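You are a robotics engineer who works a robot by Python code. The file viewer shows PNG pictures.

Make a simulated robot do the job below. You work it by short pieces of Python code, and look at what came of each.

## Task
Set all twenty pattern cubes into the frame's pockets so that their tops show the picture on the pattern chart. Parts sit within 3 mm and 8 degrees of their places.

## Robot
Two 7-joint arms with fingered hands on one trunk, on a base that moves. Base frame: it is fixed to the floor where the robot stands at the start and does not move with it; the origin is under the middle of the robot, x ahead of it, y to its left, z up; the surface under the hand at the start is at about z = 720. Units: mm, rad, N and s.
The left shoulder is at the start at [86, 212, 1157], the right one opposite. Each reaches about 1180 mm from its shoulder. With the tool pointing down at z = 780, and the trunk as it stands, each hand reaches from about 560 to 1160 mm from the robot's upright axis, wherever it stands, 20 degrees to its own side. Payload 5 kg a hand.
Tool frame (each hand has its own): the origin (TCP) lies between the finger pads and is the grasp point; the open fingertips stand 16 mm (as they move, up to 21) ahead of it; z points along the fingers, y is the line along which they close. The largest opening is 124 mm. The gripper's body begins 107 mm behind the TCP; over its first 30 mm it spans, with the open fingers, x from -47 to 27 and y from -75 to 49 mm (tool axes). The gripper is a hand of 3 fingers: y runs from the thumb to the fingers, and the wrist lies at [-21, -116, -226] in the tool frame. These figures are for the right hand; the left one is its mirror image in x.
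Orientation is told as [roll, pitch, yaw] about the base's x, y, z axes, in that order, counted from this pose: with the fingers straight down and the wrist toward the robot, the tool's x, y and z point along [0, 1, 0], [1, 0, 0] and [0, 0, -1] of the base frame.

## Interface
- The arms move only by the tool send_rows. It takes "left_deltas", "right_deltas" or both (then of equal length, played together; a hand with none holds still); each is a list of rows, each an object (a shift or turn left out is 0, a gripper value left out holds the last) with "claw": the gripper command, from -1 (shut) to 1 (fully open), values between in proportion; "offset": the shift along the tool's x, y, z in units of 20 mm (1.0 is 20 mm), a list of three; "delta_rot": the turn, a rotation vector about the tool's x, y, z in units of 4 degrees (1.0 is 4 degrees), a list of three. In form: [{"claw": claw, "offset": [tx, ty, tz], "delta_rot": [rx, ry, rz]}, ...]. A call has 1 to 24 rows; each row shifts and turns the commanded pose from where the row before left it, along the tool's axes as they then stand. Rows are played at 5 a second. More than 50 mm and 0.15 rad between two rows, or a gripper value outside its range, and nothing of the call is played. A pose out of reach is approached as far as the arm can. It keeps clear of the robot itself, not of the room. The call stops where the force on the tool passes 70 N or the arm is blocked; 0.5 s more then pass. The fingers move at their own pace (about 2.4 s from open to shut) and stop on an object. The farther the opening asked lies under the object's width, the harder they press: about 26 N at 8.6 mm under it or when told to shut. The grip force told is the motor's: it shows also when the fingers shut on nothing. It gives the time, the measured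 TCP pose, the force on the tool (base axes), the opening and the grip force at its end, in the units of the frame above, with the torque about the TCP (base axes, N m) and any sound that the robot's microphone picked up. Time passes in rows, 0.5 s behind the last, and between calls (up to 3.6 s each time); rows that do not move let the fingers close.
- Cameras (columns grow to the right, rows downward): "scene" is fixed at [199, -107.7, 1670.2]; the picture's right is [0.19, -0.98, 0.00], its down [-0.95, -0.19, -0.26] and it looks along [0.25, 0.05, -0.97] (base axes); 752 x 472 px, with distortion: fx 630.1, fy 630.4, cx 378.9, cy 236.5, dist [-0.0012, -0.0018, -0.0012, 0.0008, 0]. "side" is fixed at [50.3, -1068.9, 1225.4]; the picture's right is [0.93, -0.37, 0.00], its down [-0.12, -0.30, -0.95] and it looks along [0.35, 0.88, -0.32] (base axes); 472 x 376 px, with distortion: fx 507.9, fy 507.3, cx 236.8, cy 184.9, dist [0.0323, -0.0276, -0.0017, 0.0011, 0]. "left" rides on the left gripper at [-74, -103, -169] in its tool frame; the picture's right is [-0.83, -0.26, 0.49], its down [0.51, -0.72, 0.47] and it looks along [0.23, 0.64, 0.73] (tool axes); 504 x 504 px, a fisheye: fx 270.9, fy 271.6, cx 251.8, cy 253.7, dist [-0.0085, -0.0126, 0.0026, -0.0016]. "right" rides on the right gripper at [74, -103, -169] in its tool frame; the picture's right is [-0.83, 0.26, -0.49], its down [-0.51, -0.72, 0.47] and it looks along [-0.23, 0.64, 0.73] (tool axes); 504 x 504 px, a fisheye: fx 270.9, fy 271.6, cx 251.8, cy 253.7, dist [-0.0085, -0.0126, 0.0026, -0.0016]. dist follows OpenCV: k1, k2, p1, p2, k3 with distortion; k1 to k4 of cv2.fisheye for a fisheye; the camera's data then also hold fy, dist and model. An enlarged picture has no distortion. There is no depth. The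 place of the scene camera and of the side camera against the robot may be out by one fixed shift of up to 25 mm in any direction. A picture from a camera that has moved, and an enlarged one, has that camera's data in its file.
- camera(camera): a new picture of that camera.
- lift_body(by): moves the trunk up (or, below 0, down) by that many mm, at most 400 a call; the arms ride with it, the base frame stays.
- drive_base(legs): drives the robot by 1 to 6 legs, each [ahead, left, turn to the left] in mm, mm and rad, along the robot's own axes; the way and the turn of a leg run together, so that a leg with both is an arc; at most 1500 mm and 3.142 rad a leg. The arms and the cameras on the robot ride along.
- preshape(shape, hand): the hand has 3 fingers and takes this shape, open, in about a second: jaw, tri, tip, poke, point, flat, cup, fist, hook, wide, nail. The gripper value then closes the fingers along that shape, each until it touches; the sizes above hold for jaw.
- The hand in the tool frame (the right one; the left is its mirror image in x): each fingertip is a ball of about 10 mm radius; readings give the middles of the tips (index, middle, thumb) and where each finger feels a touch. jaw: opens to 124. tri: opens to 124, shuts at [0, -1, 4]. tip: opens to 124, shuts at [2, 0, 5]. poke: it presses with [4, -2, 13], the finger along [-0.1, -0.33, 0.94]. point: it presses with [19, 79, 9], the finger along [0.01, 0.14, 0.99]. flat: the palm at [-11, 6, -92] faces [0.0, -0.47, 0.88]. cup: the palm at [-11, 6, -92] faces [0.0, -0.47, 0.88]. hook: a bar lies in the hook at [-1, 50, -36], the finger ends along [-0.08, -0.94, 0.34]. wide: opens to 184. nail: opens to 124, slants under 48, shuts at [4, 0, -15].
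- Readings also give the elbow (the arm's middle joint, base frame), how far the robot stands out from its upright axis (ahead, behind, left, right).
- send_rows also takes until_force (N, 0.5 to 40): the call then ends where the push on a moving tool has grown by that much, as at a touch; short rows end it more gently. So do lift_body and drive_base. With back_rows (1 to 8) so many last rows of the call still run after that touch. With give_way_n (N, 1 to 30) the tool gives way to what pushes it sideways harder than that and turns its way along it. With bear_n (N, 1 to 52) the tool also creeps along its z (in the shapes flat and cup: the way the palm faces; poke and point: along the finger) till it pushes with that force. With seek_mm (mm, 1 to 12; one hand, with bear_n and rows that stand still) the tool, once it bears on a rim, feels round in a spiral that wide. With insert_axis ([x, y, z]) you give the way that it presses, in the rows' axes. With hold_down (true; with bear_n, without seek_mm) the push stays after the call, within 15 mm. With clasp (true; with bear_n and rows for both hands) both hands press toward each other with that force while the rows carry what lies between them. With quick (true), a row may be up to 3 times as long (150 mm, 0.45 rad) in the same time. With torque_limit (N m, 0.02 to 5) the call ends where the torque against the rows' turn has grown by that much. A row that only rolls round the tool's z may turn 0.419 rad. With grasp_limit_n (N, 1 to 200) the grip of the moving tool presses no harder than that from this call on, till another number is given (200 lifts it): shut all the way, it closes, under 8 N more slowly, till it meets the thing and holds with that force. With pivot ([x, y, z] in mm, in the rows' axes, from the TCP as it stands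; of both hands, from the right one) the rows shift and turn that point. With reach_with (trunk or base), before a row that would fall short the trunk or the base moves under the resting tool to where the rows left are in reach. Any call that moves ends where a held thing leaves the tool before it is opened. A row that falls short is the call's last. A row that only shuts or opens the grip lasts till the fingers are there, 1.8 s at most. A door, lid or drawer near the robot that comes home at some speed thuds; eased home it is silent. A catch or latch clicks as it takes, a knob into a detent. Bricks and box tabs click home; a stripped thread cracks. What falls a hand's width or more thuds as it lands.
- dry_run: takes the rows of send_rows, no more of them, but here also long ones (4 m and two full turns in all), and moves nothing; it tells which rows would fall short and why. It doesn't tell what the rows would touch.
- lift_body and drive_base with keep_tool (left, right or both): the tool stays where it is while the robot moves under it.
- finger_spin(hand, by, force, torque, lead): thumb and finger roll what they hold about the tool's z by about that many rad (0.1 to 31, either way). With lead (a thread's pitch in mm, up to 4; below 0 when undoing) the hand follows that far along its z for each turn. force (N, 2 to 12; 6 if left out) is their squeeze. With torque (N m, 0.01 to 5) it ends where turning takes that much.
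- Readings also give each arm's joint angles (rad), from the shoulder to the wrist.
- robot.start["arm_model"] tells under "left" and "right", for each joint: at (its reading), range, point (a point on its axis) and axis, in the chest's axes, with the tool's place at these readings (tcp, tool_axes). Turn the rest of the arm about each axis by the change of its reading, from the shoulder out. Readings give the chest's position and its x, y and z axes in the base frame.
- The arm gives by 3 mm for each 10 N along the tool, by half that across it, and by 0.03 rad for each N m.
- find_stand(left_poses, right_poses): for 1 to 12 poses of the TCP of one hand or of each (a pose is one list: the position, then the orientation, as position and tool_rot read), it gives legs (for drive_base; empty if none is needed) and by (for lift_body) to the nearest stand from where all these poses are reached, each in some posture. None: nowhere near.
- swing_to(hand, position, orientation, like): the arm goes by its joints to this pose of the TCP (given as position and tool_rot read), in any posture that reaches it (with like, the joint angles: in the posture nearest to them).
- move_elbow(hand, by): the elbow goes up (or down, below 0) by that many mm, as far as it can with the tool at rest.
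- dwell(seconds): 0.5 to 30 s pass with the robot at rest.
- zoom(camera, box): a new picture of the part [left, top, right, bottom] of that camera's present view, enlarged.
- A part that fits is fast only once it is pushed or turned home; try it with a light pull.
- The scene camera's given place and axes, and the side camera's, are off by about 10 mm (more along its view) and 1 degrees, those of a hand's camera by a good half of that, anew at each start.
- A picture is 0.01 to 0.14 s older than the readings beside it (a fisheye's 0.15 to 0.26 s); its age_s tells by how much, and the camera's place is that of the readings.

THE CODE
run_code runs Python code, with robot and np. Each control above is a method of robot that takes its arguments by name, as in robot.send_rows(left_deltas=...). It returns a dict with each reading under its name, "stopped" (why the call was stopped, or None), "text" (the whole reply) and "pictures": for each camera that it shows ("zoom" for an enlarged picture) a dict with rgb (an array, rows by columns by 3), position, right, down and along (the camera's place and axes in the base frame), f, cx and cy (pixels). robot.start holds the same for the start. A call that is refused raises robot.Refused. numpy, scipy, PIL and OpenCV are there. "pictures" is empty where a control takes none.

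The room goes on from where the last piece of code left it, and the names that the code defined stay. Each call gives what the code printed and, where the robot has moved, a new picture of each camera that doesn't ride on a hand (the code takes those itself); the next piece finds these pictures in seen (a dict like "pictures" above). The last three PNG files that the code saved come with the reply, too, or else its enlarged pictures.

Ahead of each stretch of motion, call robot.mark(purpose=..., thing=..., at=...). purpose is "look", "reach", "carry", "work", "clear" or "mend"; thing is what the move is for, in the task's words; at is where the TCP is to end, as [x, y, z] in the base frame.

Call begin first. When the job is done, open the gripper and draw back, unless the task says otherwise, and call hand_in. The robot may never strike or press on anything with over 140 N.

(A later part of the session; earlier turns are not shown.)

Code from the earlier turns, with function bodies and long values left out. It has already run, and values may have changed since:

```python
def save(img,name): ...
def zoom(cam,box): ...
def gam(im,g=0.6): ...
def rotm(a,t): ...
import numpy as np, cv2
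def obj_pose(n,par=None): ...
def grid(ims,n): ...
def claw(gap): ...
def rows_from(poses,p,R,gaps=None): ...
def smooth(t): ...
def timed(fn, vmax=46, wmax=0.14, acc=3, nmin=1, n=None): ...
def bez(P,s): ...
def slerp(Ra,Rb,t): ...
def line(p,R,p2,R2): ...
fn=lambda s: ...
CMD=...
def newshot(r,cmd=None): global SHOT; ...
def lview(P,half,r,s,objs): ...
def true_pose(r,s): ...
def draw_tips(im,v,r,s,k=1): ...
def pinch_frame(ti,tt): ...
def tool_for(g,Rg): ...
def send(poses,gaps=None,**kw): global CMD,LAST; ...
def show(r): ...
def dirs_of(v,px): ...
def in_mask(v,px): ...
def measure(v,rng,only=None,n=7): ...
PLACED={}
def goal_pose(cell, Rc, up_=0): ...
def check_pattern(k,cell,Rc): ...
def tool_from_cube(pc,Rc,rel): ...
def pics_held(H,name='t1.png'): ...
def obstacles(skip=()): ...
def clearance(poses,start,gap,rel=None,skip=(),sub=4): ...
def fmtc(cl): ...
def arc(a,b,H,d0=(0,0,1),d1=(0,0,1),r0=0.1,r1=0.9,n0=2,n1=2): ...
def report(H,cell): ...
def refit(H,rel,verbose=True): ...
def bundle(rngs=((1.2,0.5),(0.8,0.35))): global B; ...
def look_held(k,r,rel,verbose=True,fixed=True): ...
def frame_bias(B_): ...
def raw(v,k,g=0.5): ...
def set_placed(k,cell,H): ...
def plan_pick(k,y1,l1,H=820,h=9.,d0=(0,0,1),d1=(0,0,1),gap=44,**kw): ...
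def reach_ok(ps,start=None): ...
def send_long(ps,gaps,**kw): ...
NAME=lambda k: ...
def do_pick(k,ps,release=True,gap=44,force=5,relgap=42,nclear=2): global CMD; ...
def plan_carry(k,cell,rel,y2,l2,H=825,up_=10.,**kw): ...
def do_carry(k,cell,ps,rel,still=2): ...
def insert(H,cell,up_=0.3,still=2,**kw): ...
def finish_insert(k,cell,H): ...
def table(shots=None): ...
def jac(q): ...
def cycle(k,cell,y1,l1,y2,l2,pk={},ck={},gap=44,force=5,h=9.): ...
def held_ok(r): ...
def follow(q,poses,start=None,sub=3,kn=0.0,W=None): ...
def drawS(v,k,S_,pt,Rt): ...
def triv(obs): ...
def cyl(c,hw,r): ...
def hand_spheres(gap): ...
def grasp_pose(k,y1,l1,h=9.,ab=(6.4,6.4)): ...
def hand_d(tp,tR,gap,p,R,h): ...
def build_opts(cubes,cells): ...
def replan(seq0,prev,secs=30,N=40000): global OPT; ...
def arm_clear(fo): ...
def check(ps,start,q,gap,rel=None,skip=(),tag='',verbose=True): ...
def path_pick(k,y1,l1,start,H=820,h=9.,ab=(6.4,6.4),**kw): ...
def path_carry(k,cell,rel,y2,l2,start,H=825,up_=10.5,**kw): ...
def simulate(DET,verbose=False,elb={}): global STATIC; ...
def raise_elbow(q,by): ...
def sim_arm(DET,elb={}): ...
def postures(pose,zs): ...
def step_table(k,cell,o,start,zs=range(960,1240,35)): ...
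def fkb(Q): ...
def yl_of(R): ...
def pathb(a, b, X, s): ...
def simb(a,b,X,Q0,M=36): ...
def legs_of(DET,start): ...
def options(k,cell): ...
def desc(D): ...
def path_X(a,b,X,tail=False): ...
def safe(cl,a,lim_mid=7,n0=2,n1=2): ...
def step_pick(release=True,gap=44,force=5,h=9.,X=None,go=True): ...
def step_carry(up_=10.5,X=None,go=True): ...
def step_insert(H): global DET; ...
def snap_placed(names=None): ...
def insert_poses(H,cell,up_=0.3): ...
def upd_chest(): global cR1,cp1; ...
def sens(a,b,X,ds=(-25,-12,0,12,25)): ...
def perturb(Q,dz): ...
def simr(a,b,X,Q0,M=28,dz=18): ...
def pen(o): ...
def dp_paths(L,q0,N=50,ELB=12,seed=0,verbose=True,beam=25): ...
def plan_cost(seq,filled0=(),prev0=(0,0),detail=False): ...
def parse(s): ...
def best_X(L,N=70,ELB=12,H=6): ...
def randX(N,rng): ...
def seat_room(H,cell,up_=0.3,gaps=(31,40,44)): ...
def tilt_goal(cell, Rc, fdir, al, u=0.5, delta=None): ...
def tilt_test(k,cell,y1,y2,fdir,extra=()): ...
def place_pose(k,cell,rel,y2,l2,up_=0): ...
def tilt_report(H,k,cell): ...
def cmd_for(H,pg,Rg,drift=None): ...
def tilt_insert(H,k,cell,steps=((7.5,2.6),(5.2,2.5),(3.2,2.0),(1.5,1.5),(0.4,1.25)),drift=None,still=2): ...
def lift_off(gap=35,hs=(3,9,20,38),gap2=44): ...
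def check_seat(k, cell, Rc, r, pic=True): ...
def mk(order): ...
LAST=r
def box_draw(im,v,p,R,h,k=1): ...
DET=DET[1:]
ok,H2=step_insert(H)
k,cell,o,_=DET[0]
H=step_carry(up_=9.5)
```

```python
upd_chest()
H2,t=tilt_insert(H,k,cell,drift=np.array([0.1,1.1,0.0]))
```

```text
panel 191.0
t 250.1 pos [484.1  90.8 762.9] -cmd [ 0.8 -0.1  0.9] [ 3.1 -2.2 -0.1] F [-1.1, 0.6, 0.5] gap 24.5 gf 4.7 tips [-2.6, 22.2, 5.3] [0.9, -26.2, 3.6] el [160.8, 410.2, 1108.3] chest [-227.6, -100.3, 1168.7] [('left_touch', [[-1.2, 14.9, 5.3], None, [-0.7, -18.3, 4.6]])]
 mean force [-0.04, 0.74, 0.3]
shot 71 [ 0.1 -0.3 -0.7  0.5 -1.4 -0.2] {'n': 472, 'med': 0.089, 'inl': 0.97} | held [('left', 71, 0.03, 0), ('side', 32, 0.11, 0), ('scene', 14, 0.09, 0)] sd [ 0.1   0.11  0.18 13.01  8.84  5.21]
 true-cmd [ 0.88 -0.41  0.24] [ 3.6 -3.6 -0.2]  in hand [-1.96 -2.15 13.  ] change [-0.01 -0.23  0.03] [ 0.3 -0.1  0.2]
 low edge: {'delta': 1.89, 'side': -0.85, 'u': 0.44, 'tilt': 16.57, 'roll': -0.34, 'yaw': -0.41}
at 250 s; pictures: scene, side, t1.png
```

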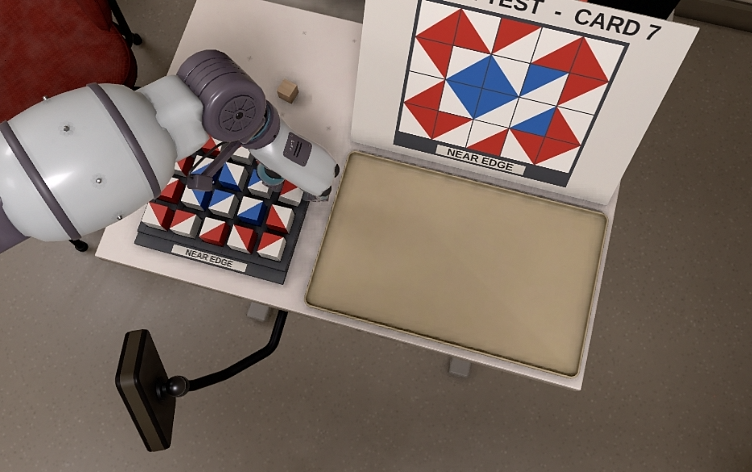

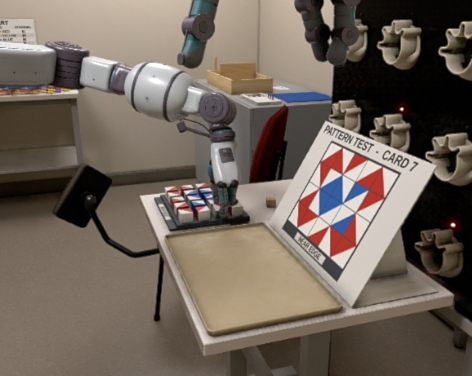

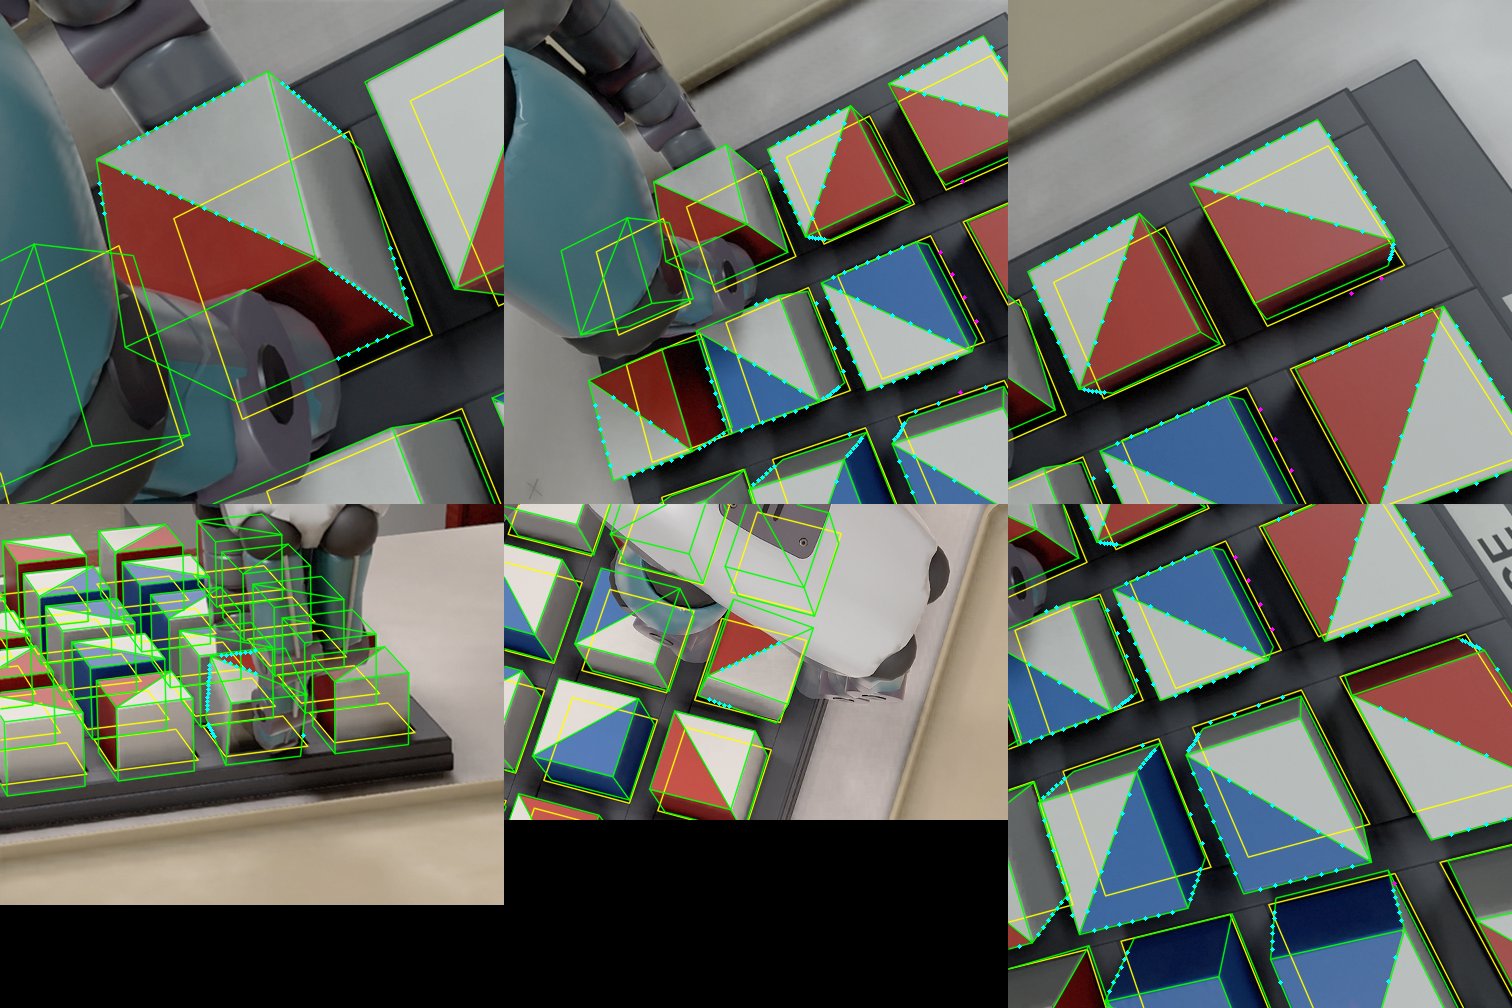

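```python
p,R=CMD[0].copy(),CMD[1].copy()
ps=[(p,R)]+[(p+[0,0,h],R) for h in (3,9,20,38)]
a0=p+[0,0,38]; goal=np.array([410,370,930.]); c0=a0+[0,0,90]; c1=goal+[20,-120,0]
Rg=rotm([1,0,0],np.radians(-10))@R
u=np.linspace(0,1,2001)[:,None]; B=(1-u)**3*a0+3*u*(1-u)**2*c0+3*u*u*(1-u)*c1+u**3*goal
sl=np.r_[0,np.cumsum(np.linalg.norm(np.diff(B,axis=0),axis=1))]; print(sl[-1])
st=np.array([28,38,44,46,46,46,44,36,24,12.]); st*=sl[-1]/st.sum(); print(st.round())
for d in np.cumsum(st):
    i=min(np.searchsorted(sl,d),2000); ps.append((B[i],slerp(R,Rg,float(smooth(np.array(d/sl[-1]))))))
gaps=[35]+[None]*3+[44,60,80,100,124]+[None]*6
print(len(ps),len(gaps))
print(fmtc(clearance(ps[:5],(p,R),35)))
print(fmtc(clearance(ps[5:],ps[4],124)))
fo=follow(LAST['left_joint angles'],ps,(p,R)); a=arm_clear(fo); print(a.min(0).round(2),a[-1].round(2),fo[-1][0].round(2))
print(reach_ok(ps))
```

```text
342.1264587530498
[26. 36. 41. 43. 43. 43. 41. 34. 23. 11.]
15 15
0S* 1S* 1S* 6S* 17S*
37ri 65ri 74N* 91N* 99 99 99 99 99 99
[ 190.56  205.03  189.26    0.57 1108.95] [ 338.85  557.2   321.94    0.57 1159.02] [ 2.14  1.21 -1.57  1.47  2.13 -1.43 -1.37]
True
at 250 s; pictures: scene, side
```

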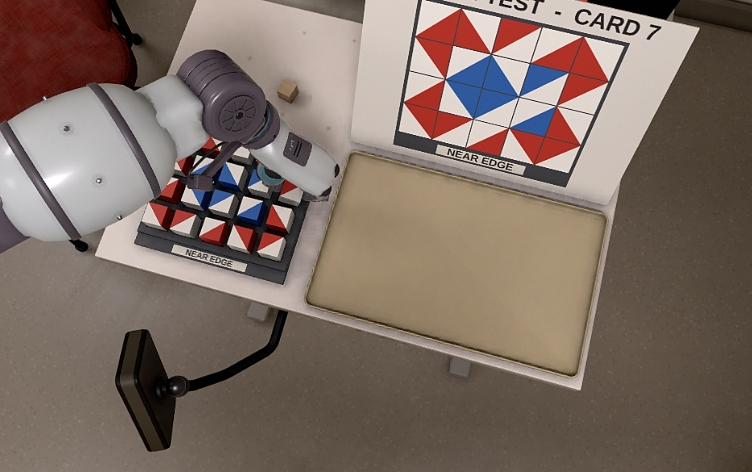

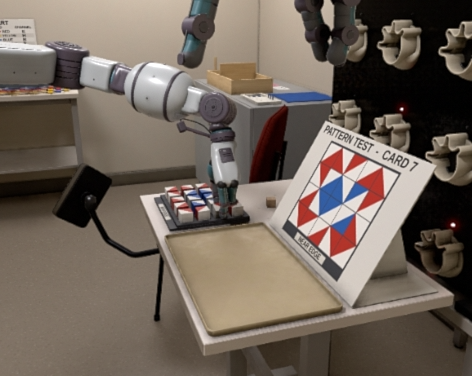

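```python
robot.mark(purpose='clear',thing='last pattern cube, set in its pocket',at=ps[-1][0].round().tolist())
r=send(ps,gaps); show(r)
Cs=check_seat(k,cell,H2['Rc'],r,pic=False)
z=zoom('scene',[110,105,350,295]); z2=zoom('scene',[380,0,650,190]); z3=zoom('side',[155,165,260,245])
save(grid([z['rgb'],z2['rgb'],gam(z3['rgb'],.8)],2),'t1.png')
```

```text
t 254.4 pos [409.7 369.2 927.9] -cmd [-0.3 -0.8 -2.1] [ 0.6 -0.3  5. ] F [-0.5, 0.0, -0.1] gap 111.4 gf 0.1 tips [0.6, 70.8, 2.4] [0.2, -71.3, 2.2] el [-8.4, 545.0, 1158.2] chest [-227.3, -100.7, 1169.6] []
 after release Q [-0.67 -0.33 -0.03] [-0.4  0.1 -0.1] [('side', 58, 0.06), ('scene', 58, 0.03)]
at 255 s; pictures: scene, side, t1.png
```

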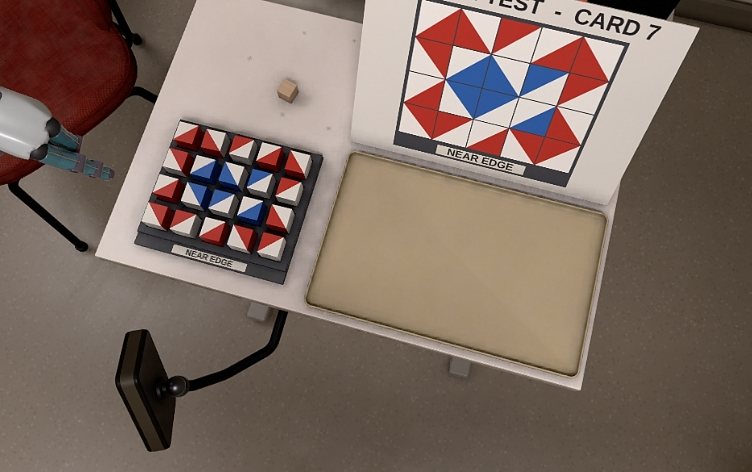

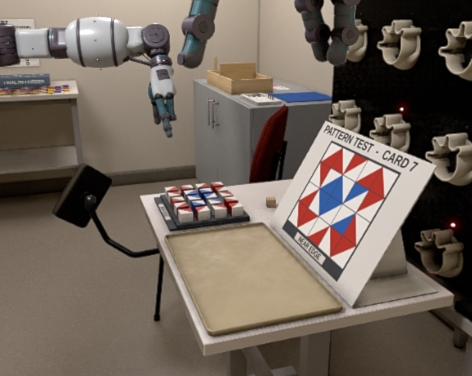

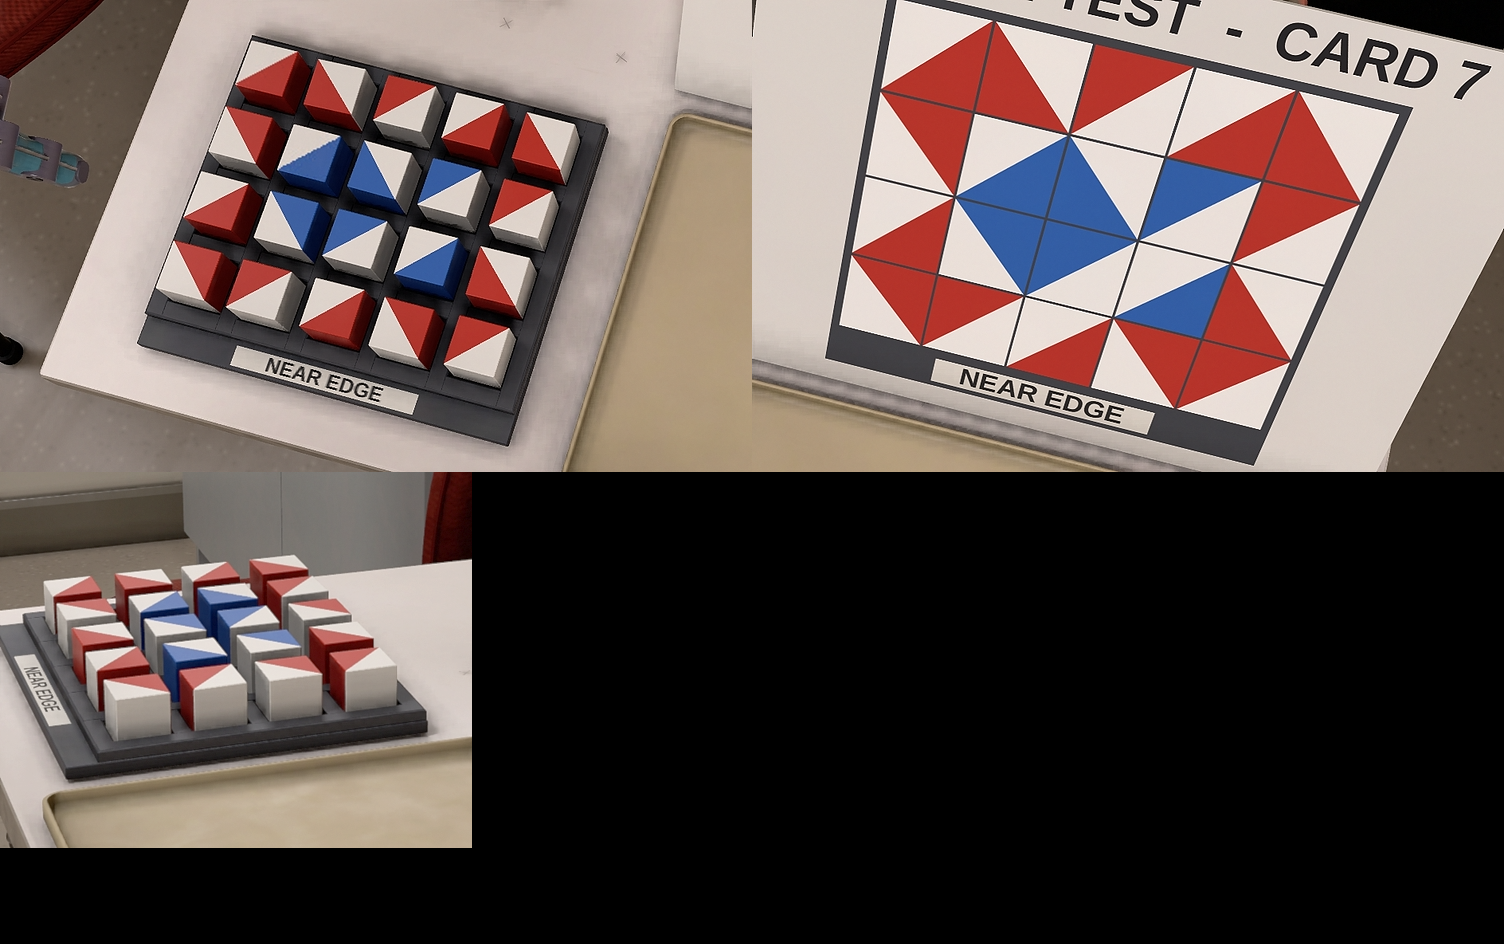

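```python
set_placed(k,cell,Cs); DET=DET[1:]
res={}
for cl_,n in sorted(PLACED.items()):
    res[cl_]=check_seat(n[0],cl_,obj_pose(n)[1],LAST,pic=False)
print('max xy',max(np.linalg.norm(v['e'][:2]) for v in res.values()),'max z',max(abs(v['e'][2]) for v in res.values()),'max deg',max(np.linalg.norm(v['er']) for v in res.values()))
import cv2
z=zoom('scene',[110,105,350,295]); z2=zoom('scene',[380,0,650,190])
def rect(img,src,w=500,h=400): return cv2.warpPerspective(np.ascontiguousarray(img),cv2.getPerspectiveTransform(np.float32(src),np.float32([[0,0],[w,0],[w,h],[0,h]])),(w,h))
A=rect(z['rgb'],[[254,39],[580,119],[502,377],[157,285]]); Bc=rect(z2['rgb'],[[894-752,-3],[1399-752,113],[1261-752,429],[840-752,326]])
def read(img,ox,oy,px,py,s):
    out=[]
    for i in range(4):
        row=[]
        for j in range(5):
            cs={}
            for nm,(u,v) in dict(T=(.5,.17),B=(.5,.83),L=(.17,.5),R=(.83,.5)).items():
                x=int(ox+j*px+u*s[0]); y=int(oy+i*py+v*s[1]); c=img[y-2:y+3,x-2:x+3].reshape(-1,3).mean(0)
                cs[nm]='r' if c[0]>1.6*c[2] else 'b' if c[2]>1.6*c[0] else 'w'
            col={c for c in cs.values() if c!='w'}; row.append(''.join(col)+''.join(n for n in 'TBLR' if cs[n]!='w'))
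        out.append(row)
    return out
ra=read(A,0,0,500*46.1/216.4,400*46.1/170.3,(500*32/216.4,400*32/170.3)); rb=read(Bc,0,0,100,100,(100,100))
for a_,b_ in zip(ra,rb): print(a_,b_,a_==b_)
save(np.hstack([A,np.zeros((400,20,3),np.uint8),Bc]),'t1.png')
```

```text
after release R [ 0.52 -0.15 -0.37] [-0.7  0.8  0.2] [('side', 42, 0.06), ('scene', 58, 0.1)]
 after release T [-0.18 -0.03 -0.13] [0.  0.1 1.5] [('side', 41, 0.04), ('scene', 69, 0.04)]
 after release K [ 0.61 -0.61 -0.05] [-0.6  0.7  0.4] [('side', 42, 0.08), ('scene', 58, 0.04)]
 after release H [ 0.78  0.31 -0.32] [ 0.  -0.2  0.3] [('side', 43, 0.04), ('scene', 58, 0.02)]
 after release J [-0.77 -0.37 -0.16] [ 0.1 -0.1 -0.5] [('side', 69, 0.06), ('scene', 69, 0.04)]
 after release O [-0.04  0.53 -0.5 ] [ 0.4 -0.  -0.1] [('side', 52, 0.05), ('scene', 68, 0.04)]
 after release F [-0.37  0.66 -0.25] [ 0.5 -0.2  0.3] [('side', 42, 0.07), ('scene', 58, 0.03)]
 after release L [ 0.54  0.47 -0.18] [-0.1  0.1 -0.6] [('side', 53, 0.02), ('scene', 69, 0.03)]
 after release S [ 0.86  0.53 -0.06] [-0.5  0.5 -0.1] [('side', 45, 0.06), ('scene', 58, 0.03)]
 after release Q [-0.67 -0.33 -0.03] [-0.4  0.1 -0.1] [('side', 58, 0.06), ('scene', 58, 0.03)]
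 after release G [ 0.78 -0.15 -0.28] [-0.1 -0.1 -0.5] [('side', 46, 0.02), ('scene', 58, 0.02)]
 after release D [ 0.22 -0.41 -0.34] [ 0.7 -0.2  0.3] [('side', 55, 0.09), ('scene', 69, 0.03)]
 after release A [-0.04  0.57 -0.05] [-0.3  0.2 -0.3] [('side', 45, 0.04), ('scene', 58, 0.03)]
 after release P [ 1.04  0.51 -0.23] [-0.1 -0.3  0.5] [('side', 45, 0.05), ('scene', 58, 0.02)]
 after release N [-0.01  0.22 -0.12] [-0.   0.2  0.7] [('side', 69, 0.07), ('scene', 69, 0.05)]
 after release I [ 0.15  0.4  -0.46] [ 0.2 -0.2  0.6] [('side', 56, 0.08), ('scene', 69, 0.06)]
 after release C [-0.27  0.4  -0.01] [-0.5  0.3 -0.2] [('side', 46, 0.03), ('scene', 58, 0.04)]
 after release B [ 0.29 -0.57 -0.37] [0.1 0.1 0.7] [('side', 47, 0.05), ('scene', 58, 0.04)]
 after release E [ 0.01  0.99 -0.33] [ 0.8 -0.1  0.1] [('side', 58, 0.09), ('scene', 68, 0.03)]
 after release M [ 0.72 -0.96  0.03] [-0.3  0.3  0.1] [('side', 58, 0.07), ('scene', 58, 0.03)]
max xy 1.1996349621734592 max z 0.5048310164320355 max deg 1.4629558892126602
['rBR', 'rBL', 'rTL', 'rBR', 'rBL'] ['rBR', 'rBL', 'rTL', 'rBR', 'rBL'] True
['rTR', 'bBR', 'bBL', 'bTL', 'rTL'] ['rTR', 'bBR', 'bBL', 'bTL', 'rTL'] True
['rBR', 'bTR', 'bTL', 'bBR', 'rBL'] ['rBR', 'bTR', 'bTL', 'bBR', 'rBL'] True
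['rTR', 'rTL', 'rBR', 'rTR', 'rTL'] ['rTR', 'rTL', 'rBR', 'rTR', 'rTL'] True
at 262 s; pictures: t1.png
```

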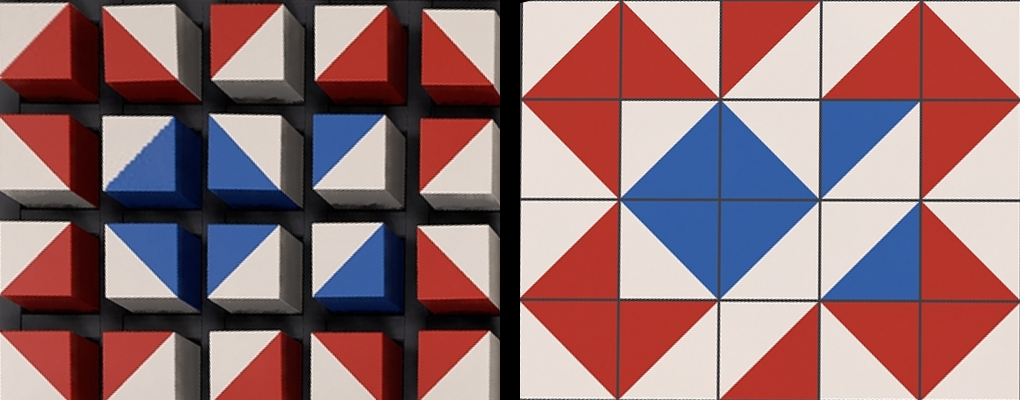

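Request:
hand_in()

```text
Handed in.
```

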